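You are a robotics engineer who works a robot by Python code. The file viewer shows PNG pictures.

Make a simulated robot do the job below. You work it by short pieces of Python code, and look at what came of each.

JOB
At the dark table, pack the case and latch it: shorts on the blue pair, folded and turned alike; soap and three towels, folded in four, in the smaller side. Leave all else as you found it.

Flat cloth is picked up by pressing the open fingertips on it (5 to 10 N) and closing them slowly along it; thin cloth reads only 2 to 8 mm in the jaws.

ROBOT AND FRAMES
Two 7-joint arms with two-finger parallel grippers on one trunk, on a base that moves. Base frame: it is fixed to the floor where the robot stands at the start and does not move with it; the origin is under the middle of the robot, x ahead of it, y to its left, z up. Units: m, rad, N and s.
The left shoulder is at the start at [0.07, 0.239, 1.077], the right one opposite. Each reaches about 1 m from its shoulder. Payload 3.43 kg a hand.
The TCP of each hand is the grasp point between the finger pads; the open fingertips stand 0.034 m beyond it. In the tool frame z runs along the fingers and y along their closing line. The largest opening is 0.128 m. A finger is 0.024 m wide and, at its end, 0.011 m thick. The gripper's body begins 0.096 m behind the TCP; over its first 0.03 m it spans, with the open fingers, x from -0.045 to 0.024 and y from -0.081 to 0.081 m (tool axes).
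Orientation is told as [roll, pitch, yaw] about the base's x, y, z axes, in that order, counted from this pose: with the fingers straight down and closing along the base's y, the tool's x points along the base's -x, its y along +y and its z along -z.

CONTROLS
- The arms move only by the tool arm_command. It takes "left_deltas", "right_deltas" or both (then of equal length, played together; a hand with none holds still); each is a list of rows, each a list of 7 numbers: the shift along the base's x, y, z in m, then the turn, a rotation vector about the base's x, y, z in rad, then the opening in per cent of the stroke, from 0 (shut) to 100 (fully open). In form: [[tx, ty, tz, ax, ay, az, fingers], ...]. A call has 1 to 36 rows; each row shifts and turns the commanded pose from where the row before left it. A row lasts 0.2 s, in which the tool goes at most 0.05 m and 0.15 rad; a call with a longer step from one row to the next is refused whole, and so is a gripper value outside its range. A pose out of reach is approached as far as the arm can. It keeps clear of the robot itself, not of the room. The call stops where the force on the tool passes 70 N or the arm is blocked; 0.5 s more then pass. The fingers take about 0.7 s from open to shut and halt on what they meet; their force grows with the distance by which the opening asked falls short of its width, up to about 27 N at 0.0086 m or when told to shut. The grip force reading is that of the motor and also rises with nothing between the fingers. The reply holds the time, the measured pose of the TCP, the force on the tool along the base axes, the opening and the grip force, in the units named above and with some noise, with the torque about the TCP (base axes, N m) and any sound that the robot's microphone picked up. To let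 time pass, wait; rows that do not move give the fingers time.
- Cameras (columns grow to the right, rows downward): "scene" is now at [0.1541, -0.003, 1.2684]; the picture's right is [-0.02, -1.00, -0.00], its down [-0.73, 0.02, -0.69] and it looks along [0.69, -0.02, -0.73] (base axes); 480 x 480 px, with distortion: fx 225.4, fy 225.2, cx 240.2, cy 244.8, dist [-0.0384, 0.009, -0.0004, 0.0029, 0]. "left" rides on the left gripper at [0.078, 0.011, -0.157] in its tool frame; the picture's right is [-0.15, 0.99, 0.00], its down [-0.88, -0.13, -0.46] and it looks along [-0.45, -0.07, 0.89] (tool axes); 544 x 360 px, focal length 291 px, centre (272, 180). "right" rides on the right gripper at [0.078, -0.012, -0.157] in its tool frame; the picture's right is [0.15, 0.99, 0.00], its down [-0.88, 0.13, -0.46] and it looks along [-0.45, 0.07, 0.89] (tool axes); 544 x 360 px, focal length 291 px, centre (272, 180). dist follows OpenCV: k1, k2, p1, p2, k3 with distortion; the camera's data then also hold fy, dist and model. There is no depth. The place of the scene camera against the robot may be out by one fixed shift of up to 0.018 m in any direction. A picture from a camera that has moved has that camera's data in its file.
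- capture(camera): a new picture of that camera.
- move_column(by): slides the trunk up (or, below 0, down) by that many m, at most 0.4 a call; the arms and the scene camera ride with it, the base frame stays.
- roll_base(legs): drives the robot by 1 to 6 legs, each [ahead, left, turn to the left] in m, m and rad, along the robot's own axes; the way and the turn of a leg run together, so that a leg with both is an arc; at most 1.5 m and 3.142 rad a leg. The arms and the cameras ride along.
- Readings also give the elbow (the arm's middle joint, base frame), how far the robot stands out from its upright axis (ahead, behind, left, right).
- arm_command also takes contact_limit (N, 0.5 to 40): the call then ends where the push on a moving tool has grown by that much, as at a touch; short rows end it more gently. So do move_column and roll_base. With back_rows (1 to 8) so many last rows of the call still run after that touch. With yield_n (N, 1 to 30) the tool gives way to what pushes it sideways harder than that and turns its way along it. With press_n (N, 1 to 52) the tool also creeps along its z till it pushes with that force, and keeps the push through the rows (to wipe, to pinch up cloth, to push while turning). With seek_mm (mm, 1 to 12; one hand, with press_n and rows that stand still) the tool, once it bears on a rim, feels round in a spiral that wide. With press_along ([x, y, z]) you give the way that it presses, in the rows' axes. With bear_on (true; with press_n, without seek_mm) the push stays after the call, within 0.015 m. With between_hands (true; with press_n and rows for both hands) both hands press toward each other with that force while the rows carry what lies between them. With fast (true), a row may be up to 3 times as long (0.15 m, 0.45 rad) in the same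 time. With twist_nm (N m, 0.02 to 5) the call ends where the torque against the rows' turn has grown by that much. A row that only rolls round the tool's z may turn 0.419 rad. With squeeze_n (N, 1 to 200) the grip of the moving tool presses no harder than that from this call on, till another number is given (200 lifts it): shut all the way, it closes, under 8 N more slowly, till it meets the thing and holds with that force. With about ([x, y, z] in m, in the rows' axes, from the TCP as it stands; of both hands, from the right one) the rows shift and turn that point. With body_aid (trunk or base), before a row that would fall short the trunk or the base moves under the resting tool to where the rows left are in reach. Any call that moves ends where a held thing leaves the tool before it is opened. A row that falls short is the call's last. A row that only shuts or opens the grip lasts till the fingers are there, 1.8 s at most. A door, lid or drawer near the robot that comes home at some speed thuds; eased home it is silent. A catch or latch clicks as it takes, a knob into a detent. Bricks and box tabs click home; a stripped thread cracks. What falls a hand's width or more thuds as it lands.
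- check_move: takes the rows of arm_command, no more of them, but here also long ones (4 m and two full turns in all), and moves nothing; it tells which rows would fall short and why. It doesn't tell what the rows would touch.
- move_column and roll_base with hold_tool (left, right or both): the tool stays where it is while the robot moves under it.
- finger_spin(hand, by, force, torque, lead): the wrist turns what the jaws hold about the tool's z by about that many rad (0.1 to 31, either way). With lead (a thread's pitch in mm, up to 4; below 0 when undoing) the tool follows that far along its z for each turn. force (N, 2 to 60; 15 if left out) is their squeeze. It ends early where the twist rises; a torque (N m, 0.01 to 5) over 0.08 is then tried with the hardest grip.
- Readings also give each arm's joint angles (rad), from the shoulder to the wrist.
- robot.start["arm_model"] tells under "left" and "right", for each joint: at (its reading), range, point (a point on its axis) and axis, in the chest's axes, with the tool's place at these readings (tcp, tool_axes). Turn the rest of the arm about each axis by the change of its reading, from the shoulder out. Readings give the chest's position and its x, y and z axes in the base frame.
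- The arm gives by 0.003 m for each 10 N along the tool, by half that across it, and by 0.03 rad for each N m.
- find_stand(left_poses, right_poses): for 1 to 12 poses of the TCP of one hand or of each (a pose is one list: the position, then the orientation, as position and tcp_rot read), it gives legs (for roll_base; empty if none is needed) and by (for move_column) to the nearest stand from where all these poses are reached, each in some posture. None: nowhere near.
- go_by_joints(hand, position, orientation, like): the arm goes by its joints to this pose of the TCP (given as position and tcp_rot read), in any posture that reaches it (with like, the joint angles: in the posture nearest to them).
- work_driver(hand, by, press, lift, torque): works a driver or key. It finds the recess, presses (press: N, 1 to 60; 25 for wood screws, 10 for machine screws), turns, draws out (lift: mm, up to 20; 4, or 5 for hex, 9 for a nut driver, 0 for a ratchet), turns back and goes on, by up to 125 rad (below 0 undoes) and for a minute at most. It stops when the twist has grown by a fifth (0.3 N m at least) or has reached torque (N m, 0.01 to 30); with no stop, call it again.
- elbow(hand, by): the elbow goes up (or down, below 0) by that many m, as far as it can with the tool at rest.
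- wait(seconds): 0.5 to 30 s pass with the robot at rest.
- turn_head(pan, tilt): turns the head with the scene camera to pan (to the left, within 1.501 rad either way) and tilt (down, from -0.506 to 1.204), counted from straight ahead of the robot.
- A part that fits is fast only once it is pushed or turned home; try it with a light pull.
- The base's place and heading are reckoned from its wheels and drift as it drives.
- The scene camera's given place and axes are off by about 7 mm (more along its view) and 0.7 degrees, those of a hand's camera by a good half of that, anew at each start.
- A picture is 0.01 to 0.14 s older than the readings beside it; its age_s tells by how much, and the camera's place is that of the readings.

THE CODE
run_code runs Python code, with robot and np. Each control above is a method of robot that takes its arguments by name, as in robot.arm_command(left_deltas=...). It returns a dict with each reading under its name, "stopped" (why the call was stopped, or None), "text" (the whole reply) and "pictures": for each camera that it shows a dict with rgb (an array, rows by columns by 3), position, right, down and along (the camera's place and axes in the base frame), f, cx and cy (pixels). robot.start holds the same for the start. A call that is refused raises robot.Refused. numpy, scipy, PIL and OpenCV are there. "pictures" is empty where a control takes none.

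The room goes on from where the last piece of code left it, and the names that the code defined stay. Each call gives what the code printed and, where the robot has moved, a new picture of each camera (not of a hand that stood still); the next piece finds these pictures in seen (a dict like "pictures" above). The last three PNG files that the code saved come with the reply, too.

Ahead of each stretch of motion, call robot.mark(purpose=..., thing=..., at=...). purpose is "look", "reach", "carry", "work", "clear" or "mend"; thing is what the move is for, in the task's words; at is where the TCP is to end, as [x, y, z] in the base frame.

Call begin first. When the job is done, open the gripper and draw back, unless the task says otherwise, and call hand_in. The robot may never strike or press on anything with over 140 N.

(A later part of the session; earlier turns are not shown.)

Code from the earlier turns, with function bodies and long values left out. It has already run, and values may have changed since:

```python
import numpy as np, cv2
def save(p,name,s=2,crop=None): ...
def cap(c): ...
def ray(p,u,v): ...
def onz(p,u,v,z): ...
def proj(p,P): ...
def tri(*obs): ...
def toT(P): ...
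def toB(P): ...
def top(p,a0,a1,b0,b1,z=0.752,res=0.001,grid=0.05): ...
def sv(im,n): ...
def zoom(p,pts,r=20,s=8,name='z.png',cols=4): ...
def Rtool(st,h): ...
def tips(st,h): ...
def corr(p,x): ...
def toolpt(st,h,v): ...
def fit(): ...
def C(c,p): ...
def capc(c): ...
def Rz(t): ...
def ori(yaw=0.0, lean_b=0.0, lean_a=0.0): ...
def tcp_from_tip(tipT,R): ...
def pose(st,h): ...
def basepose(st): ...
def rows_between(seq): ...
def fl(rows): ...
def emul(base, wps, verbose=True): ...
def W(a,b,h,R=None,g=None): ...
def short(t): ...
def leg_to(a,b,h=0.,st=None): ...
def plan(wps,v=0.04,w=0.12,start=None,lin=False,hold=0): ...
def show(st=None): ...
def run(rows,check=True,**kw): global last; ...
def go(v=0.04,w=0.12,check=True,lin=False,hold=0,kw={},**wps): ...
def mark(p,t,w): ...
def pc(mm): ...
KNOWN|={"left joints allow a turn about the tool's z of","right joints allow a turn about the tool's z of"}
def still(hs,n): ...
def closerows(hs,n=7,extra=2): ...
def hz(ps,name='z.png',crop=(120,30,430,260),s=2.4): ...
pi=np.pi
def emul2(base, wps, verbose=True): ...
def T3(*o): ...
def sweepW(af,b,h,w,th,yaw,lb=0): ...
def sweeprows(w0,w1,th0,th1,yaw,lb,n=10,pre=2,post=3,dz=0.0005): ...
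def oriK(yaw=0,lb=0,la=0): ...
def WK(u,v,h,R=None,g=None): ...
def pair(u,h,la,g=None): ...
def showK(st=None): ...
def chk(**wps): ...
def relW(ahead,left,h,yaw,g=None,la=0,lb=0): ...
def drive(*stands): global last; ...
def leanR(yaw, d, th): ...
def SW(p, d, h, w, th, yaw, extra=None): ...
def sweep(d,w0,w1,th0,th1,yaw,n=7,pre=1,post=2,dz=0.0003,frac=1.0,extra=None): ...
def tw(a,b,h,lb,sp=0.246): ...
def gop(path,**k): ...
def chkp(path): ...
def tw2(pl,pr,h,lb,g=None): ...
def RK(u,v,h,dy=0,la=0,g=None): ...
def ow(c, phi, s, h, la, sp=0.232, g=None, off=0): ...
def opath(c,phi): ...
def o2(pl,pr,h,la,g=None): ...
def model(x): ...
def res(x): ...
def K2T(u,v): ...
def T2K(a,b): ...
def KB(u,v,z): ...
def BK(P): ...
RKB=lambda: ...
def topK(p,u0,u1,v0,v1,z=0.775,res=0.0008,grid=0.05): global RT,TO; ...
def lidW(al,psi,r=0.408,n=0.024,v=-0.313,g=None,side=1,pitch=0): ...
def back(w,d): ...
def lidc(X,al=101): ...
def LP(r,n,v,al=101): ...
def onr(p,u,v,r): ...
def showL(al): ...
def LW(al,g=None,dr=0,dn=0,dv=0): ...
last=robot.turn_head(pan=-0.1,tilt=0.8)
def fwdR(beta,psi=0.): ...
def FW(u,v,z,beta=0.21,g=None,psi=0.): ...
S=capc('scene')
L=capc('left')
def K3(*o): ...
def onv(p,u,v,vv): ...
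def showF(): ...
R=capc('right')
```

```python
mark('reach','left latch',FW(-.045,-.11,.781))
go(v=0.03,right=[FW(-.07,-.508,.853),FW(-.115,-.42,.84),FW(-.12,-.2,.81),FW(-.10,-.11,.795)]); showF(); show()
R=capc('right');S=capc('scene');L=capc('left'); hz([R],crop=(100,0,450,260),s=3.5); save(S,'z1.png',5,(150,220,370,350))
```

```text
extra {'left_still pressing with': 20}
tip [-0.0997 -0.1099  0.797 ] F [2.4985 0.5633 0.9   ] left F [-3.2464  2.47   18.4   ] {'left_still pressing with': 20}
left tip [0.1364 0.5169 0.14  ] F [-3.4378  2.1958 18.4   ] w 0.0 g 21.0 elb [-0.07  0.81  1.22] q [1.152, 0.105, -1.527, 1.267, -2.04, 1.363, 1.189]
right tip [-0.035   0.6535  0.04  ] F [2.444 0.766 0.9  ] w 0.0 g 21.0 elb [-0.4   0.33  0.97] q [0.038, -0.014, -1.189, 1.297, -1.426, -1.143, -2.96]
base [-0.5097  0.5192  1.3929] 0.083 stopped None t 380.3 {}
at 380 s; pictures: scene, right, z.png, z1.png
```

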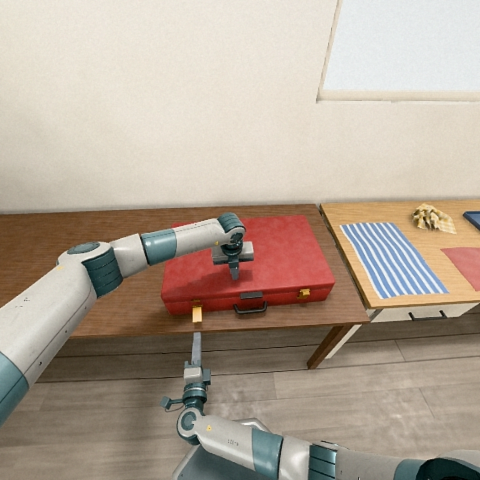

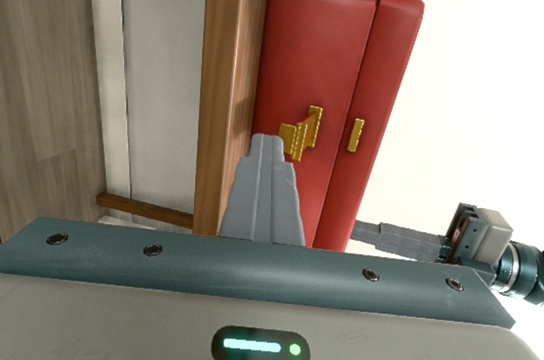

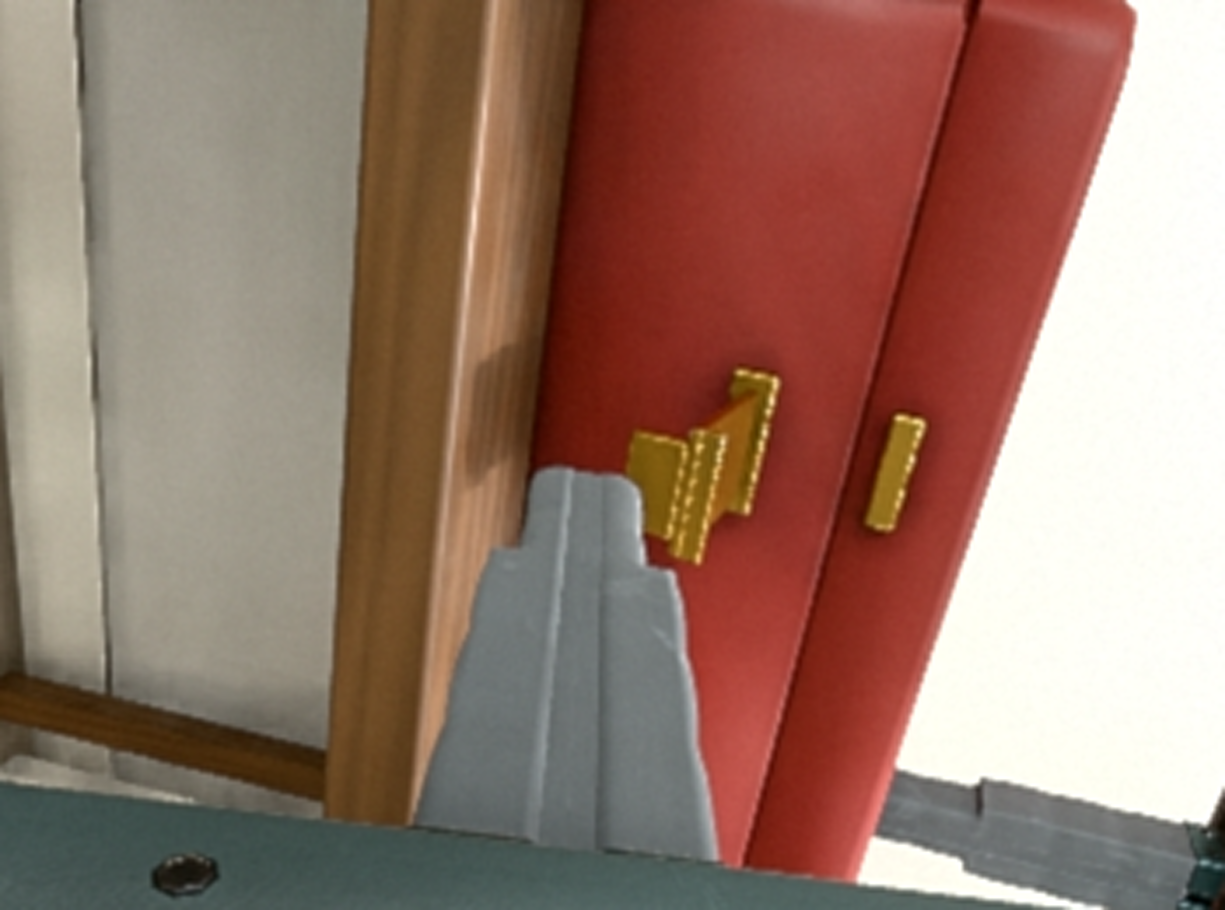

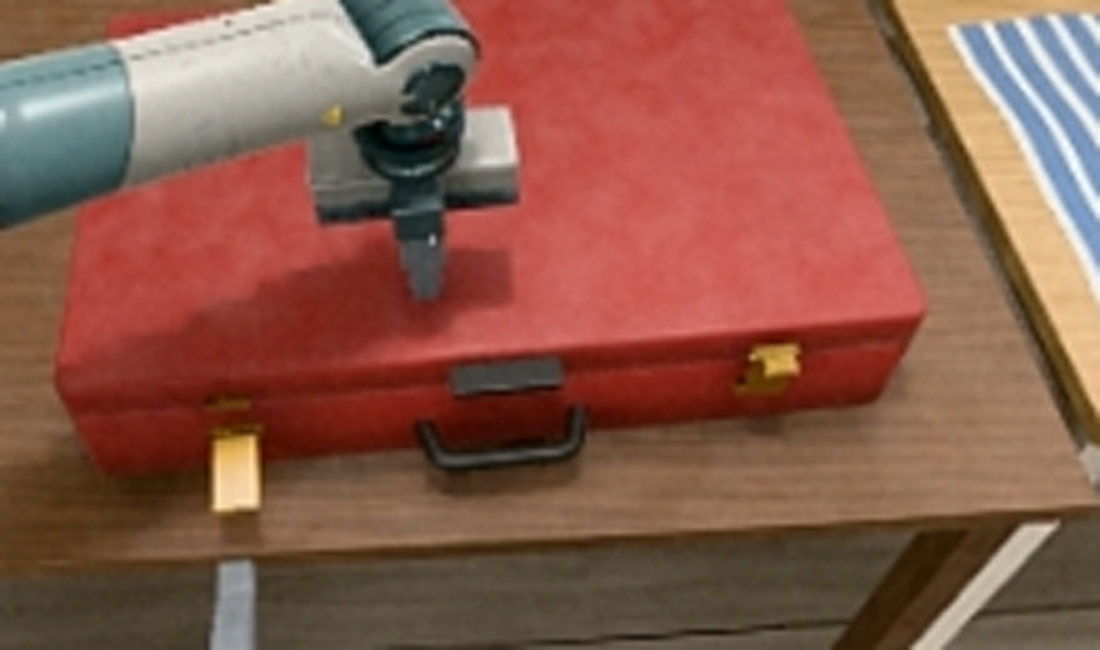

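```python
print(last['text'])
p=capc('right'); q=capc('scene')
save(p,'r0.png',2); save(q,'s0.png',2)
```

```text
time_s: 380.3
left_position: [0.62, 0.2123, 0.9308]
left_tcp_rot: [0.052, 0.096, -2.688]
left_ft_force: [-4.0, 0.8, 18.4]
left_still pressing with: 20
left_moment: [-0.17, 0.4, -0.02]
left_gripper_width: 0.0
left_grasp_force: 21.0
left_joint angles: [1.152, 0.105, -1.527, 1.267, -2.04, 1.363, 1.189]
left_elbow: [0.324, 0.41, 1.22]
right_position: [0.3846, 0.2626, 0.8039]
right_tcp_rot: [1.367, -0.002, -1.112]
right_ft_force: [2.0, 1.6, 0.9]
right_moment: [-0.23, 0.21, 0.12]
right_gripper_width: 0.0
right_grasp_force: 21.0
right_joint angles: [0.038, -0.014, -1.189, 1.297, -1.426, -1.143, -2.96]
right_elbow: [0.196, -0.158, 0.966]
right joints allow a turn about the tool's z of: [5.934, 0.0]
trunk travel left (down, up): [-0.873, 0.067]
robot x, y, heading: [0.0207, -0.0199, 0.454]
stands out: [0.72, 0.3, 0.32, 0.31]
chest position: [0.0195, -0.0176, 1.3929]
chest axes: [[0.8988, 0.4384, -0.0008], [-0.4384, 0.8988, -0.0006], [0.0005, 0.0009, 1.0]]
head pan, tilt: [-0.101, 0.801]
at 380 s; pictures: r0.png, s0.png
```

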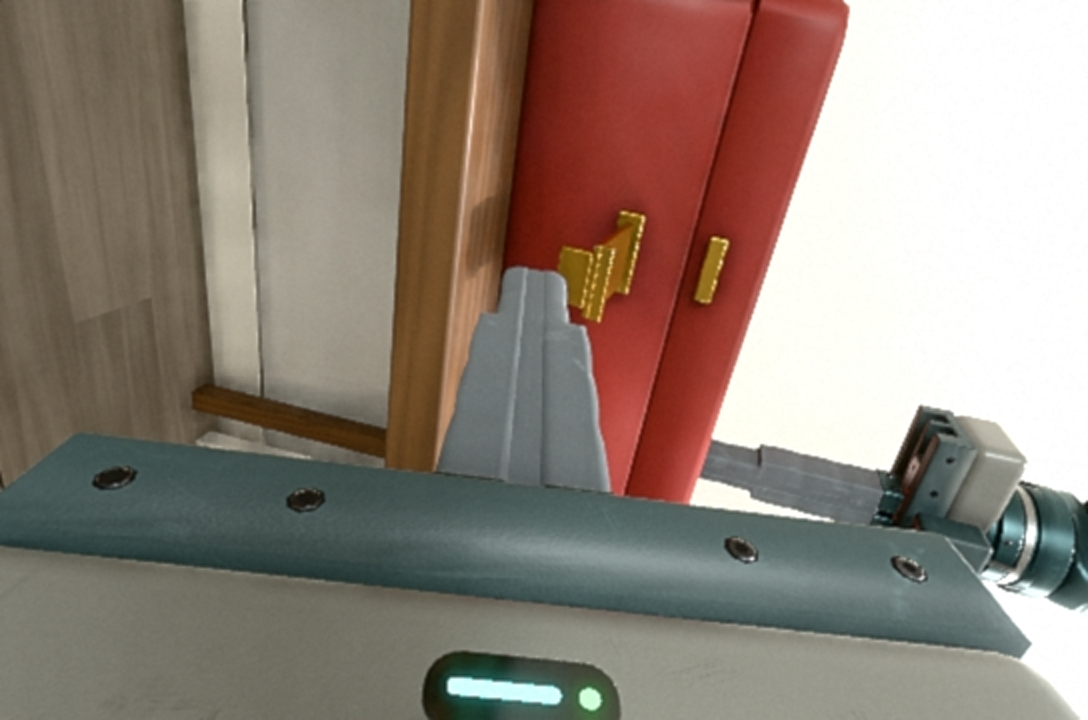

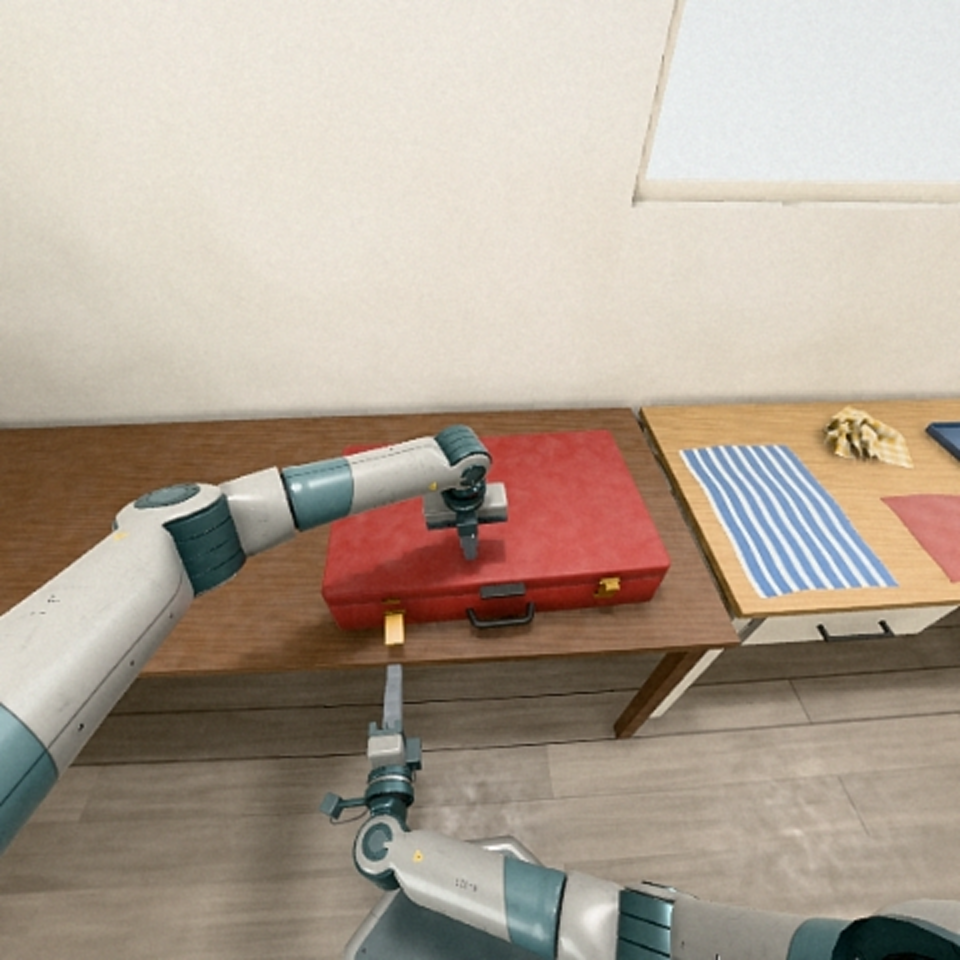

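```python
v=-0.111
print(robot.check_move(right_deltas=[[0,0,0,0,0,0,0]])['text'][:300])
mark('work','left latch',FW(-.012,v,.853))
go(v=0.018,right=[FW(-.08,v,.784),FW(-.045,v,.781)]); showF()
a=capc('right')
go(v=0.012,right=[FW(-.045,v,.826),FW(-.037,v,.841),FW(-.027,v,.848)]); showF()
b=capc('right')
save(a,'a.png',2); save(b,'b.png',2)
```

```text
every row is in reach
extra {'left_still pressing with': 20}
tip [-0.0447 -0.1109  0.7809] F [1.3687 1.6694 0.9   ] left F [-3.6085  2.8686 20.3   ] {'left_still pressing with': 20}
extra {'left_still pressing with': 20}
tip [-0.0274 -0.1108  0.8478] F [1.5095 1.0447 0.7   ] left F [-3.2488  2.6936 17.7   ] {'left_still pressing with': 20}
at 384 s; pictures: scene, right, a.png, b.png
```

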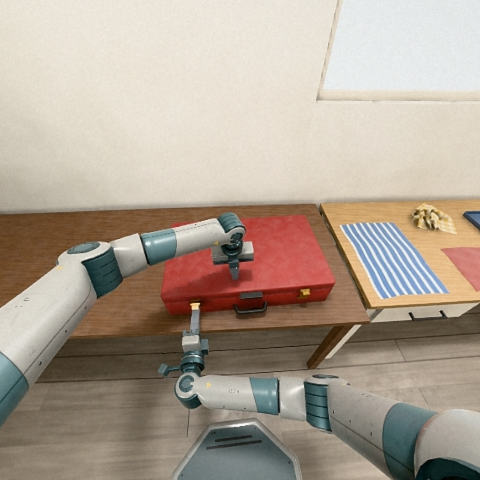

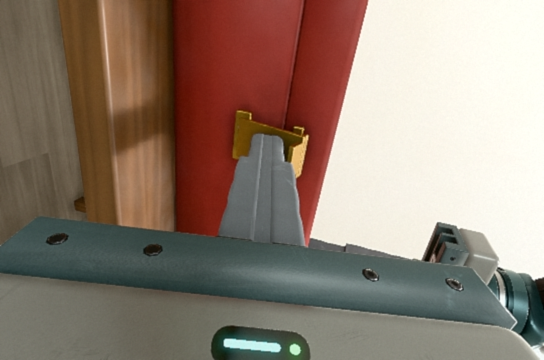

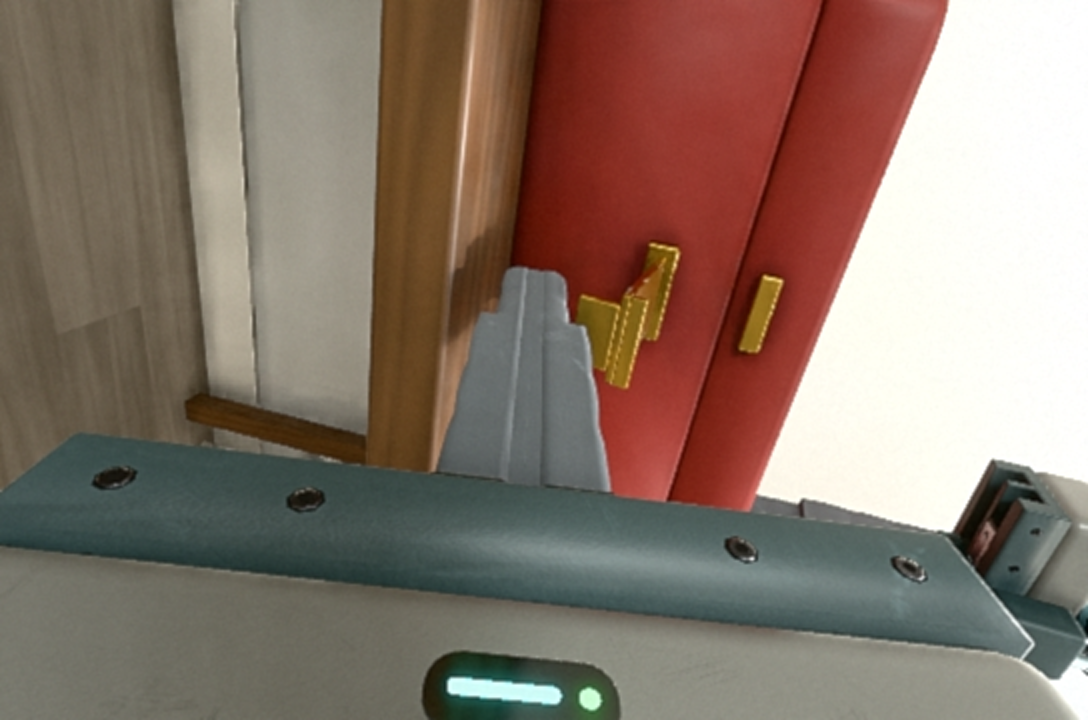

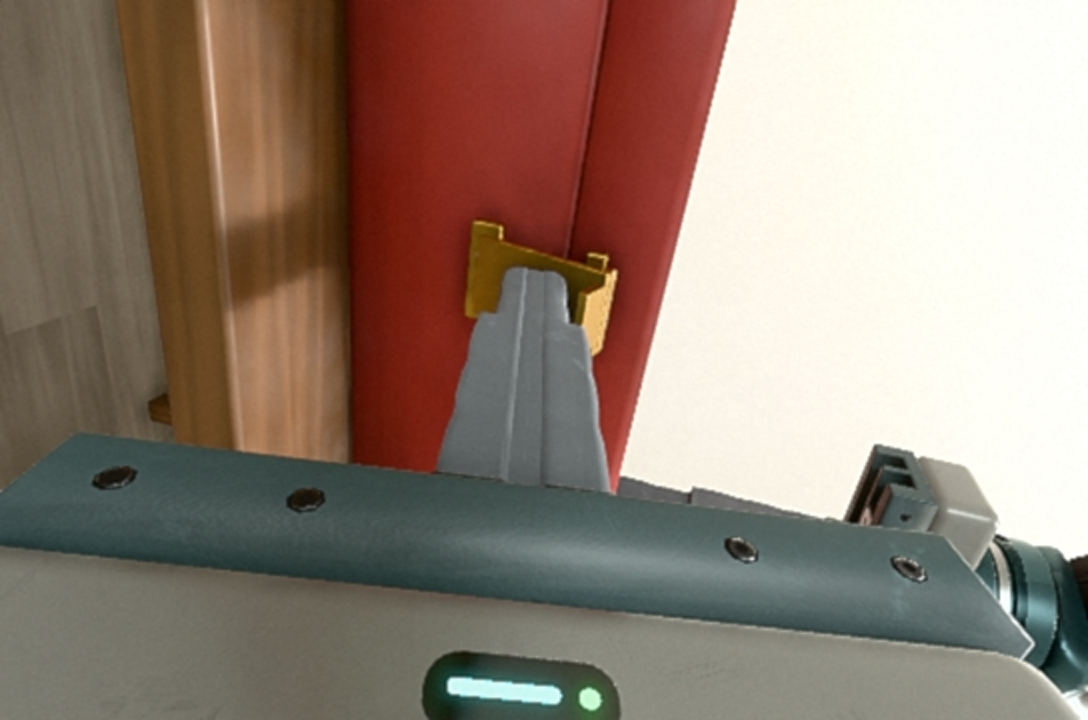

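```python
go(v=0.003,right=[FW(-.016,v,.853),FW(.002,v,.854)],kw=dict(contact_limit=25)); showF()
print(last['stopped'])
b=capc('right'); save(b,'b.png',2)
```

```text
extra {'left_still pressing with': 20, 'heard': 'click', 'stopped in row 11 (right hand)': "the force on the tool changed by as much as was asked; the commanded pose now lies on the row's line, as far along as the tool got"}
STOPPED stopped in row 11 (right hand): the force on the tool changed by as much as was asked; the commanded pose now lies on the row's line, as far along as the tool got
tip [-0.0162 -0.1104  0.8525] F [-3.548   1.3934  0.    ] left F [-5.3049  2.5822 21.8   ] {'left_still pressing with': 20, 'heard': 'click', 'stopped in row 11 (right hand)': "the force on the tool changed by as much as was asked; the commanded pose now lies on the row's line, as far along as the tool got"}
stopped in row 11 (right hand): the force on the tool changed by as much as was asked; the commanded pose now lies on the row's line, as far along as the tool got
at 386 s; pictures: scene, right, b.png
```

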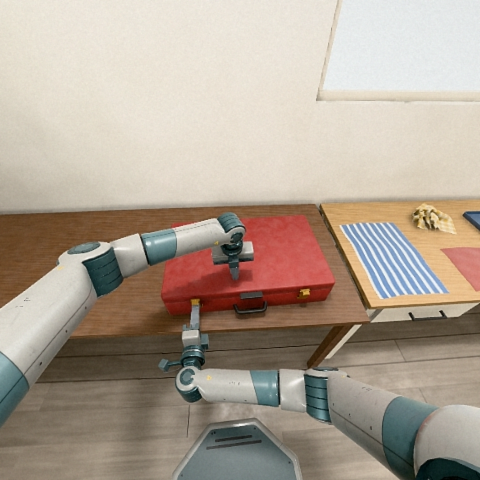

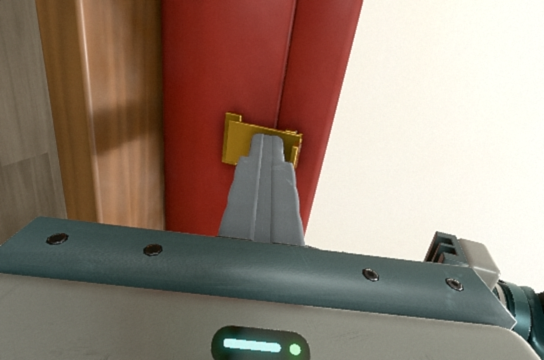

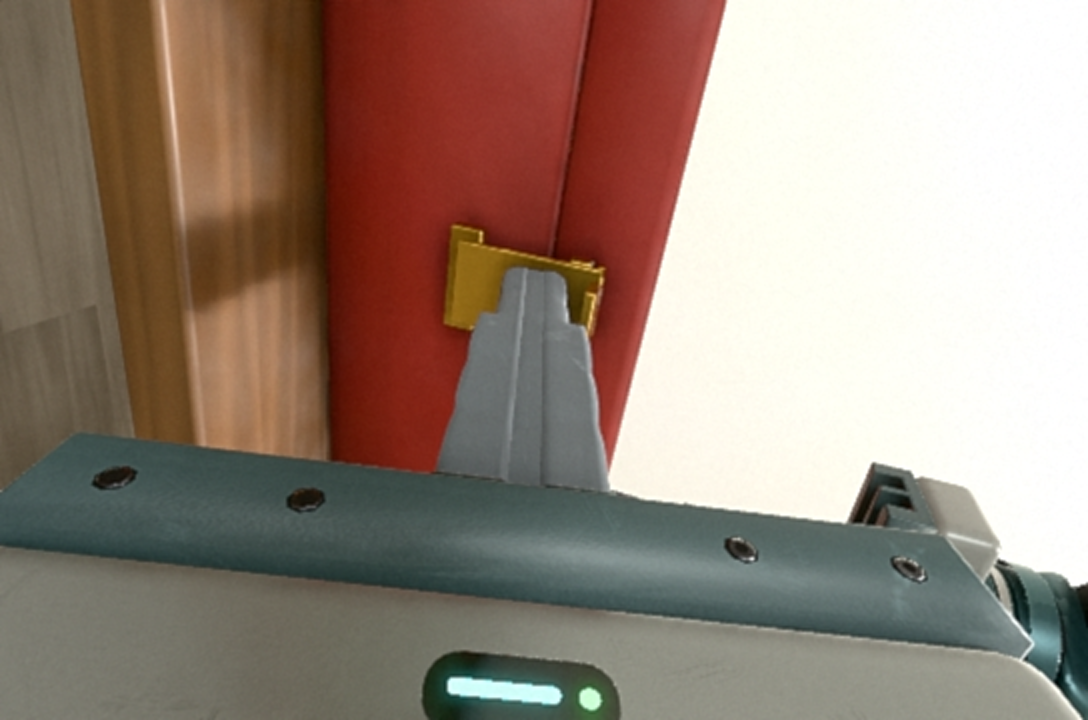

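```python
Rl=oriK(np.pi,0.05,-.1)
Lw=[WK(.058,-.258,.19,Rl,0),WK(.0,-.17,.27,oriK(np.pi,0.03,-.05),50),WK(-.13,.02,.31,oriK(np.pi),100)]
Rw=[FW(-.07,v,.855,g=0),FW(-.115,-.22,.88,g=40),FW(-.15,-.42,.92,g=100)]
robot.mark(purpose='clear',thing='case',at=[float(x) for x in Rw[-1][0]])
go(v=0.035,left=Lw,right=Rw)
print(last['text'])
q=capc('scene'); save(q,'s0.png',2)
save(q,'s1.png',5,(140,200,360,340))
save(capc('right'),'r0.png',2)
```

```text
time_s: 390.0
left_position: [0.331, 0.3808, 1.0905]
left_tcp_rot: [0.002, 0.009, -2.69]
left_ft_force: [-0.3, 0.1, -0.8]
left_moment: [-0.02, -0.03, 0.0]
left_gripper_width: 0.128
left_grasp_force: 0.0
left_joint angles: [1.251, 0.873, -1.382, 2.285, -1.775, 1.656, 1.382]
left_elbow: [0.1, 0.629, 1.305]
right_position: [0.478, -0.0384, 0.9284]
right_tcp_rot: [1.368, -0.003, -1.121]
right_ft_force: [1.5, 2.1, 0.6]
right_moment: [-0.23, 0.16, -0.01]
right_gripper_width: 0.1278
right_grasp_force: 0.0
right_joint angles: [0.368, 0.827, -1.74, 2.15, -1.114, -1.567, -2.864]
right_elbow: [0.412, -0.42, 1.099]
left joints allow a turn about the tool's z of: [4.363, -1.571]
right joints allow a turn about the tool's z of: [6.109, -0.175]
trunk travel left (down, up): [-0.873, 0.067]
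robot x, y, heading: [0.0207, -0.0199, 0.454]
stands out: [0.56, 0.3, 0.62, 0.61]
chest position: [0.0221, -0.0172, 1.3928]
chest axes: [[0.8988, 0.4384, -0.0028], [-0.4384, 0.8988, 0.0], [0.0025, 0.0012, 1.0]]
head pan, tilt: [-0.101, 0.801]
at 390 s; pictures: scene, right, left, s0.png, s1.png, r0.png
```

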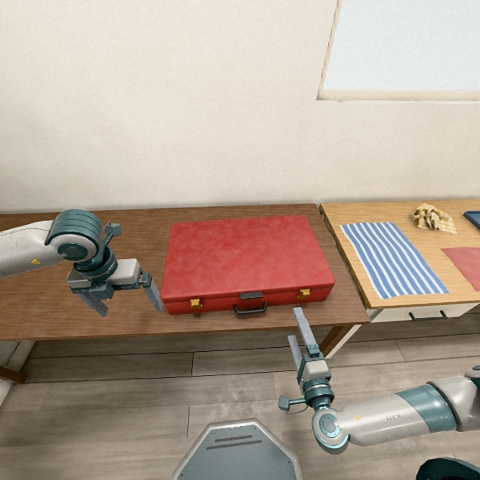

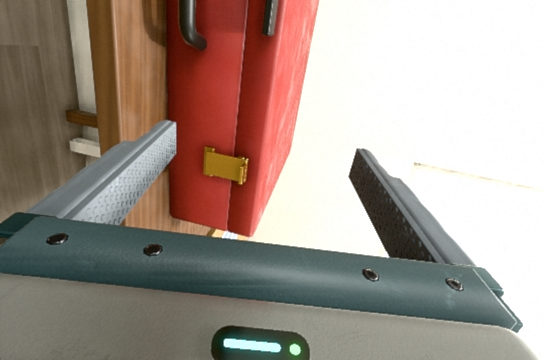

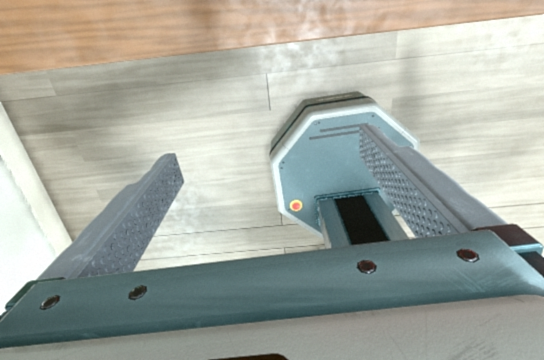

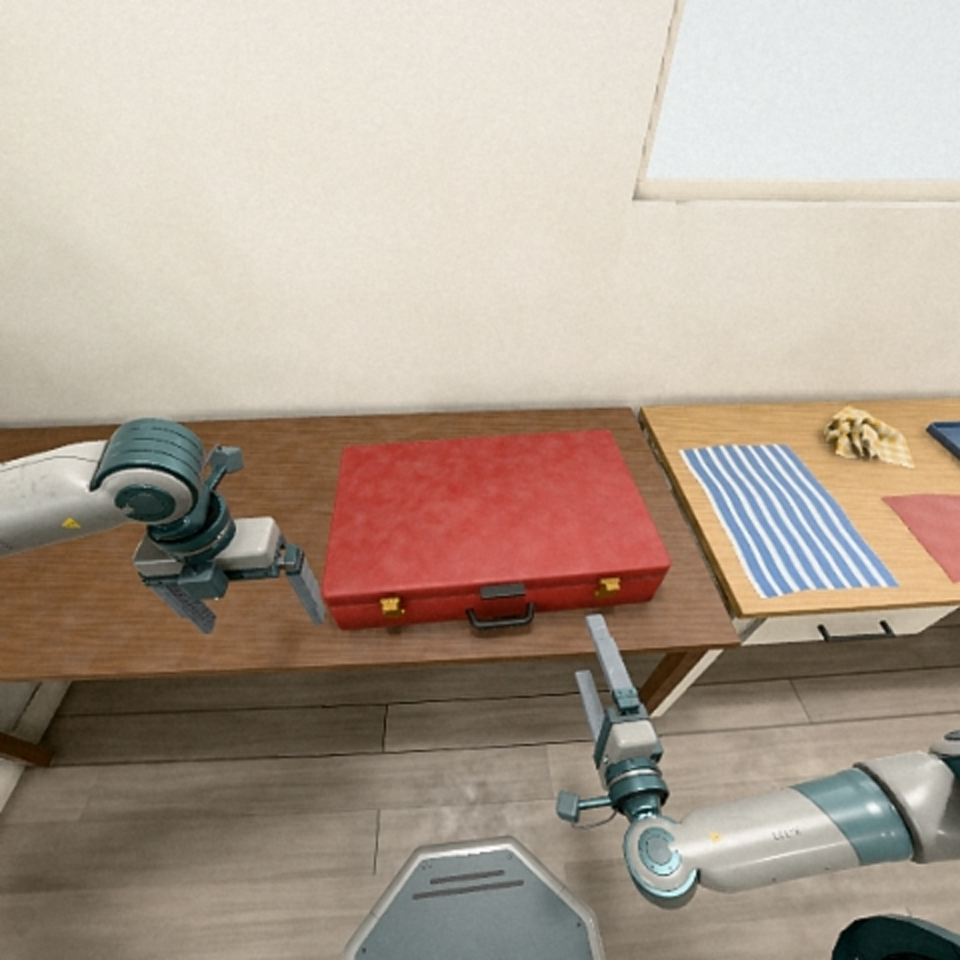

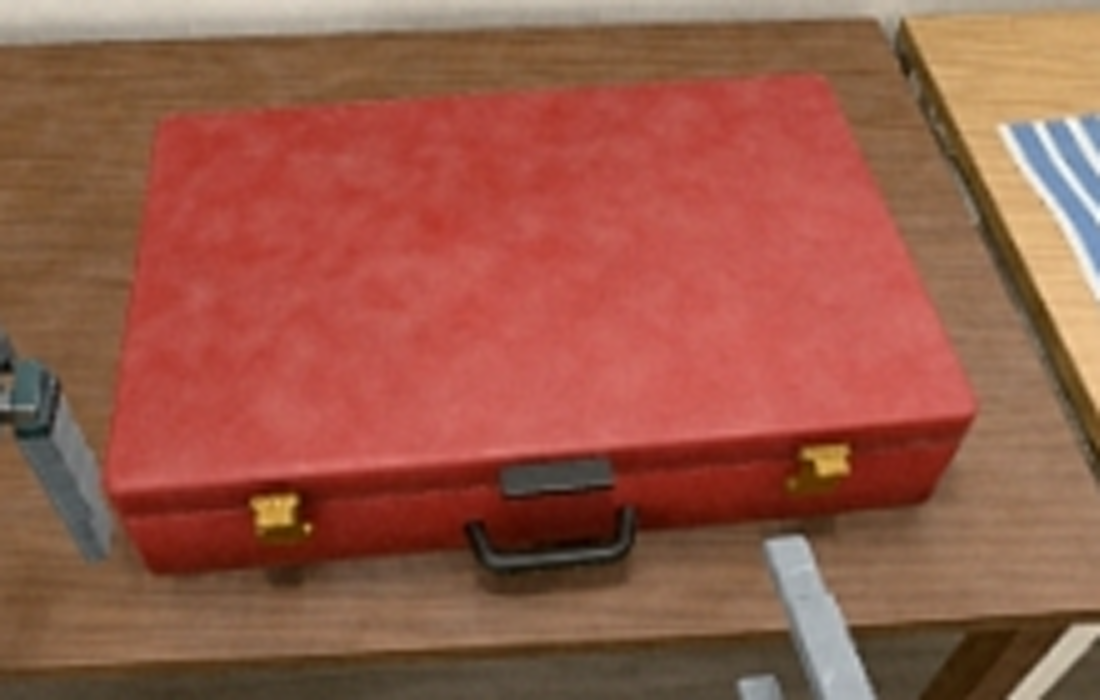

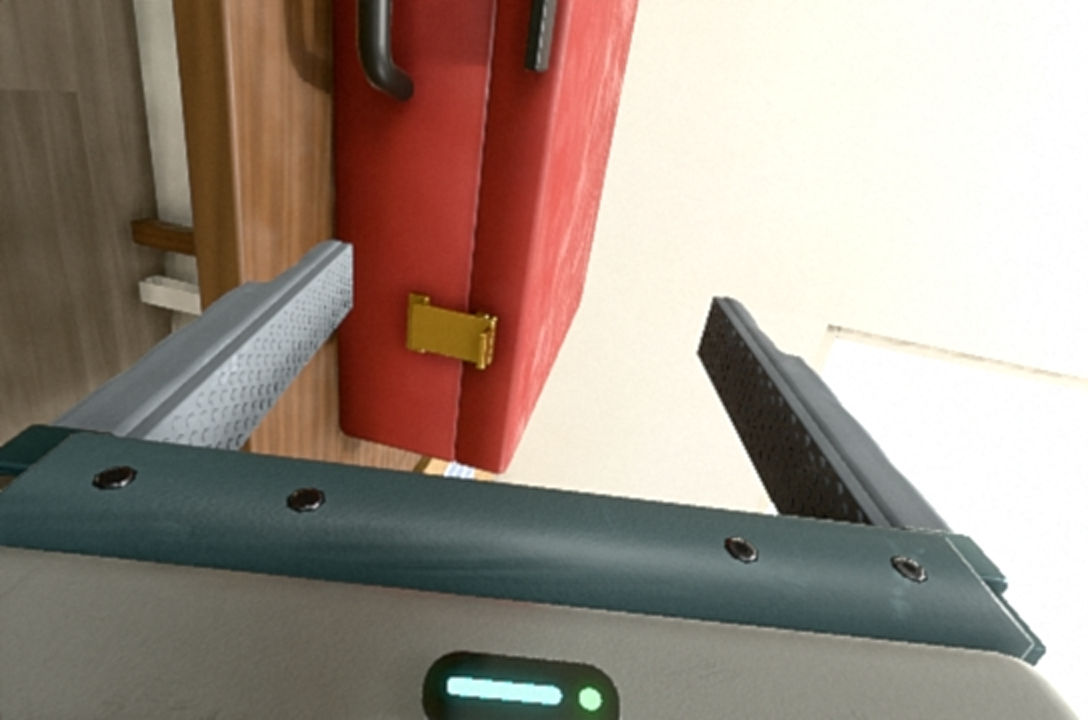

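Request:
hand_in()

```text
Handed in.
```

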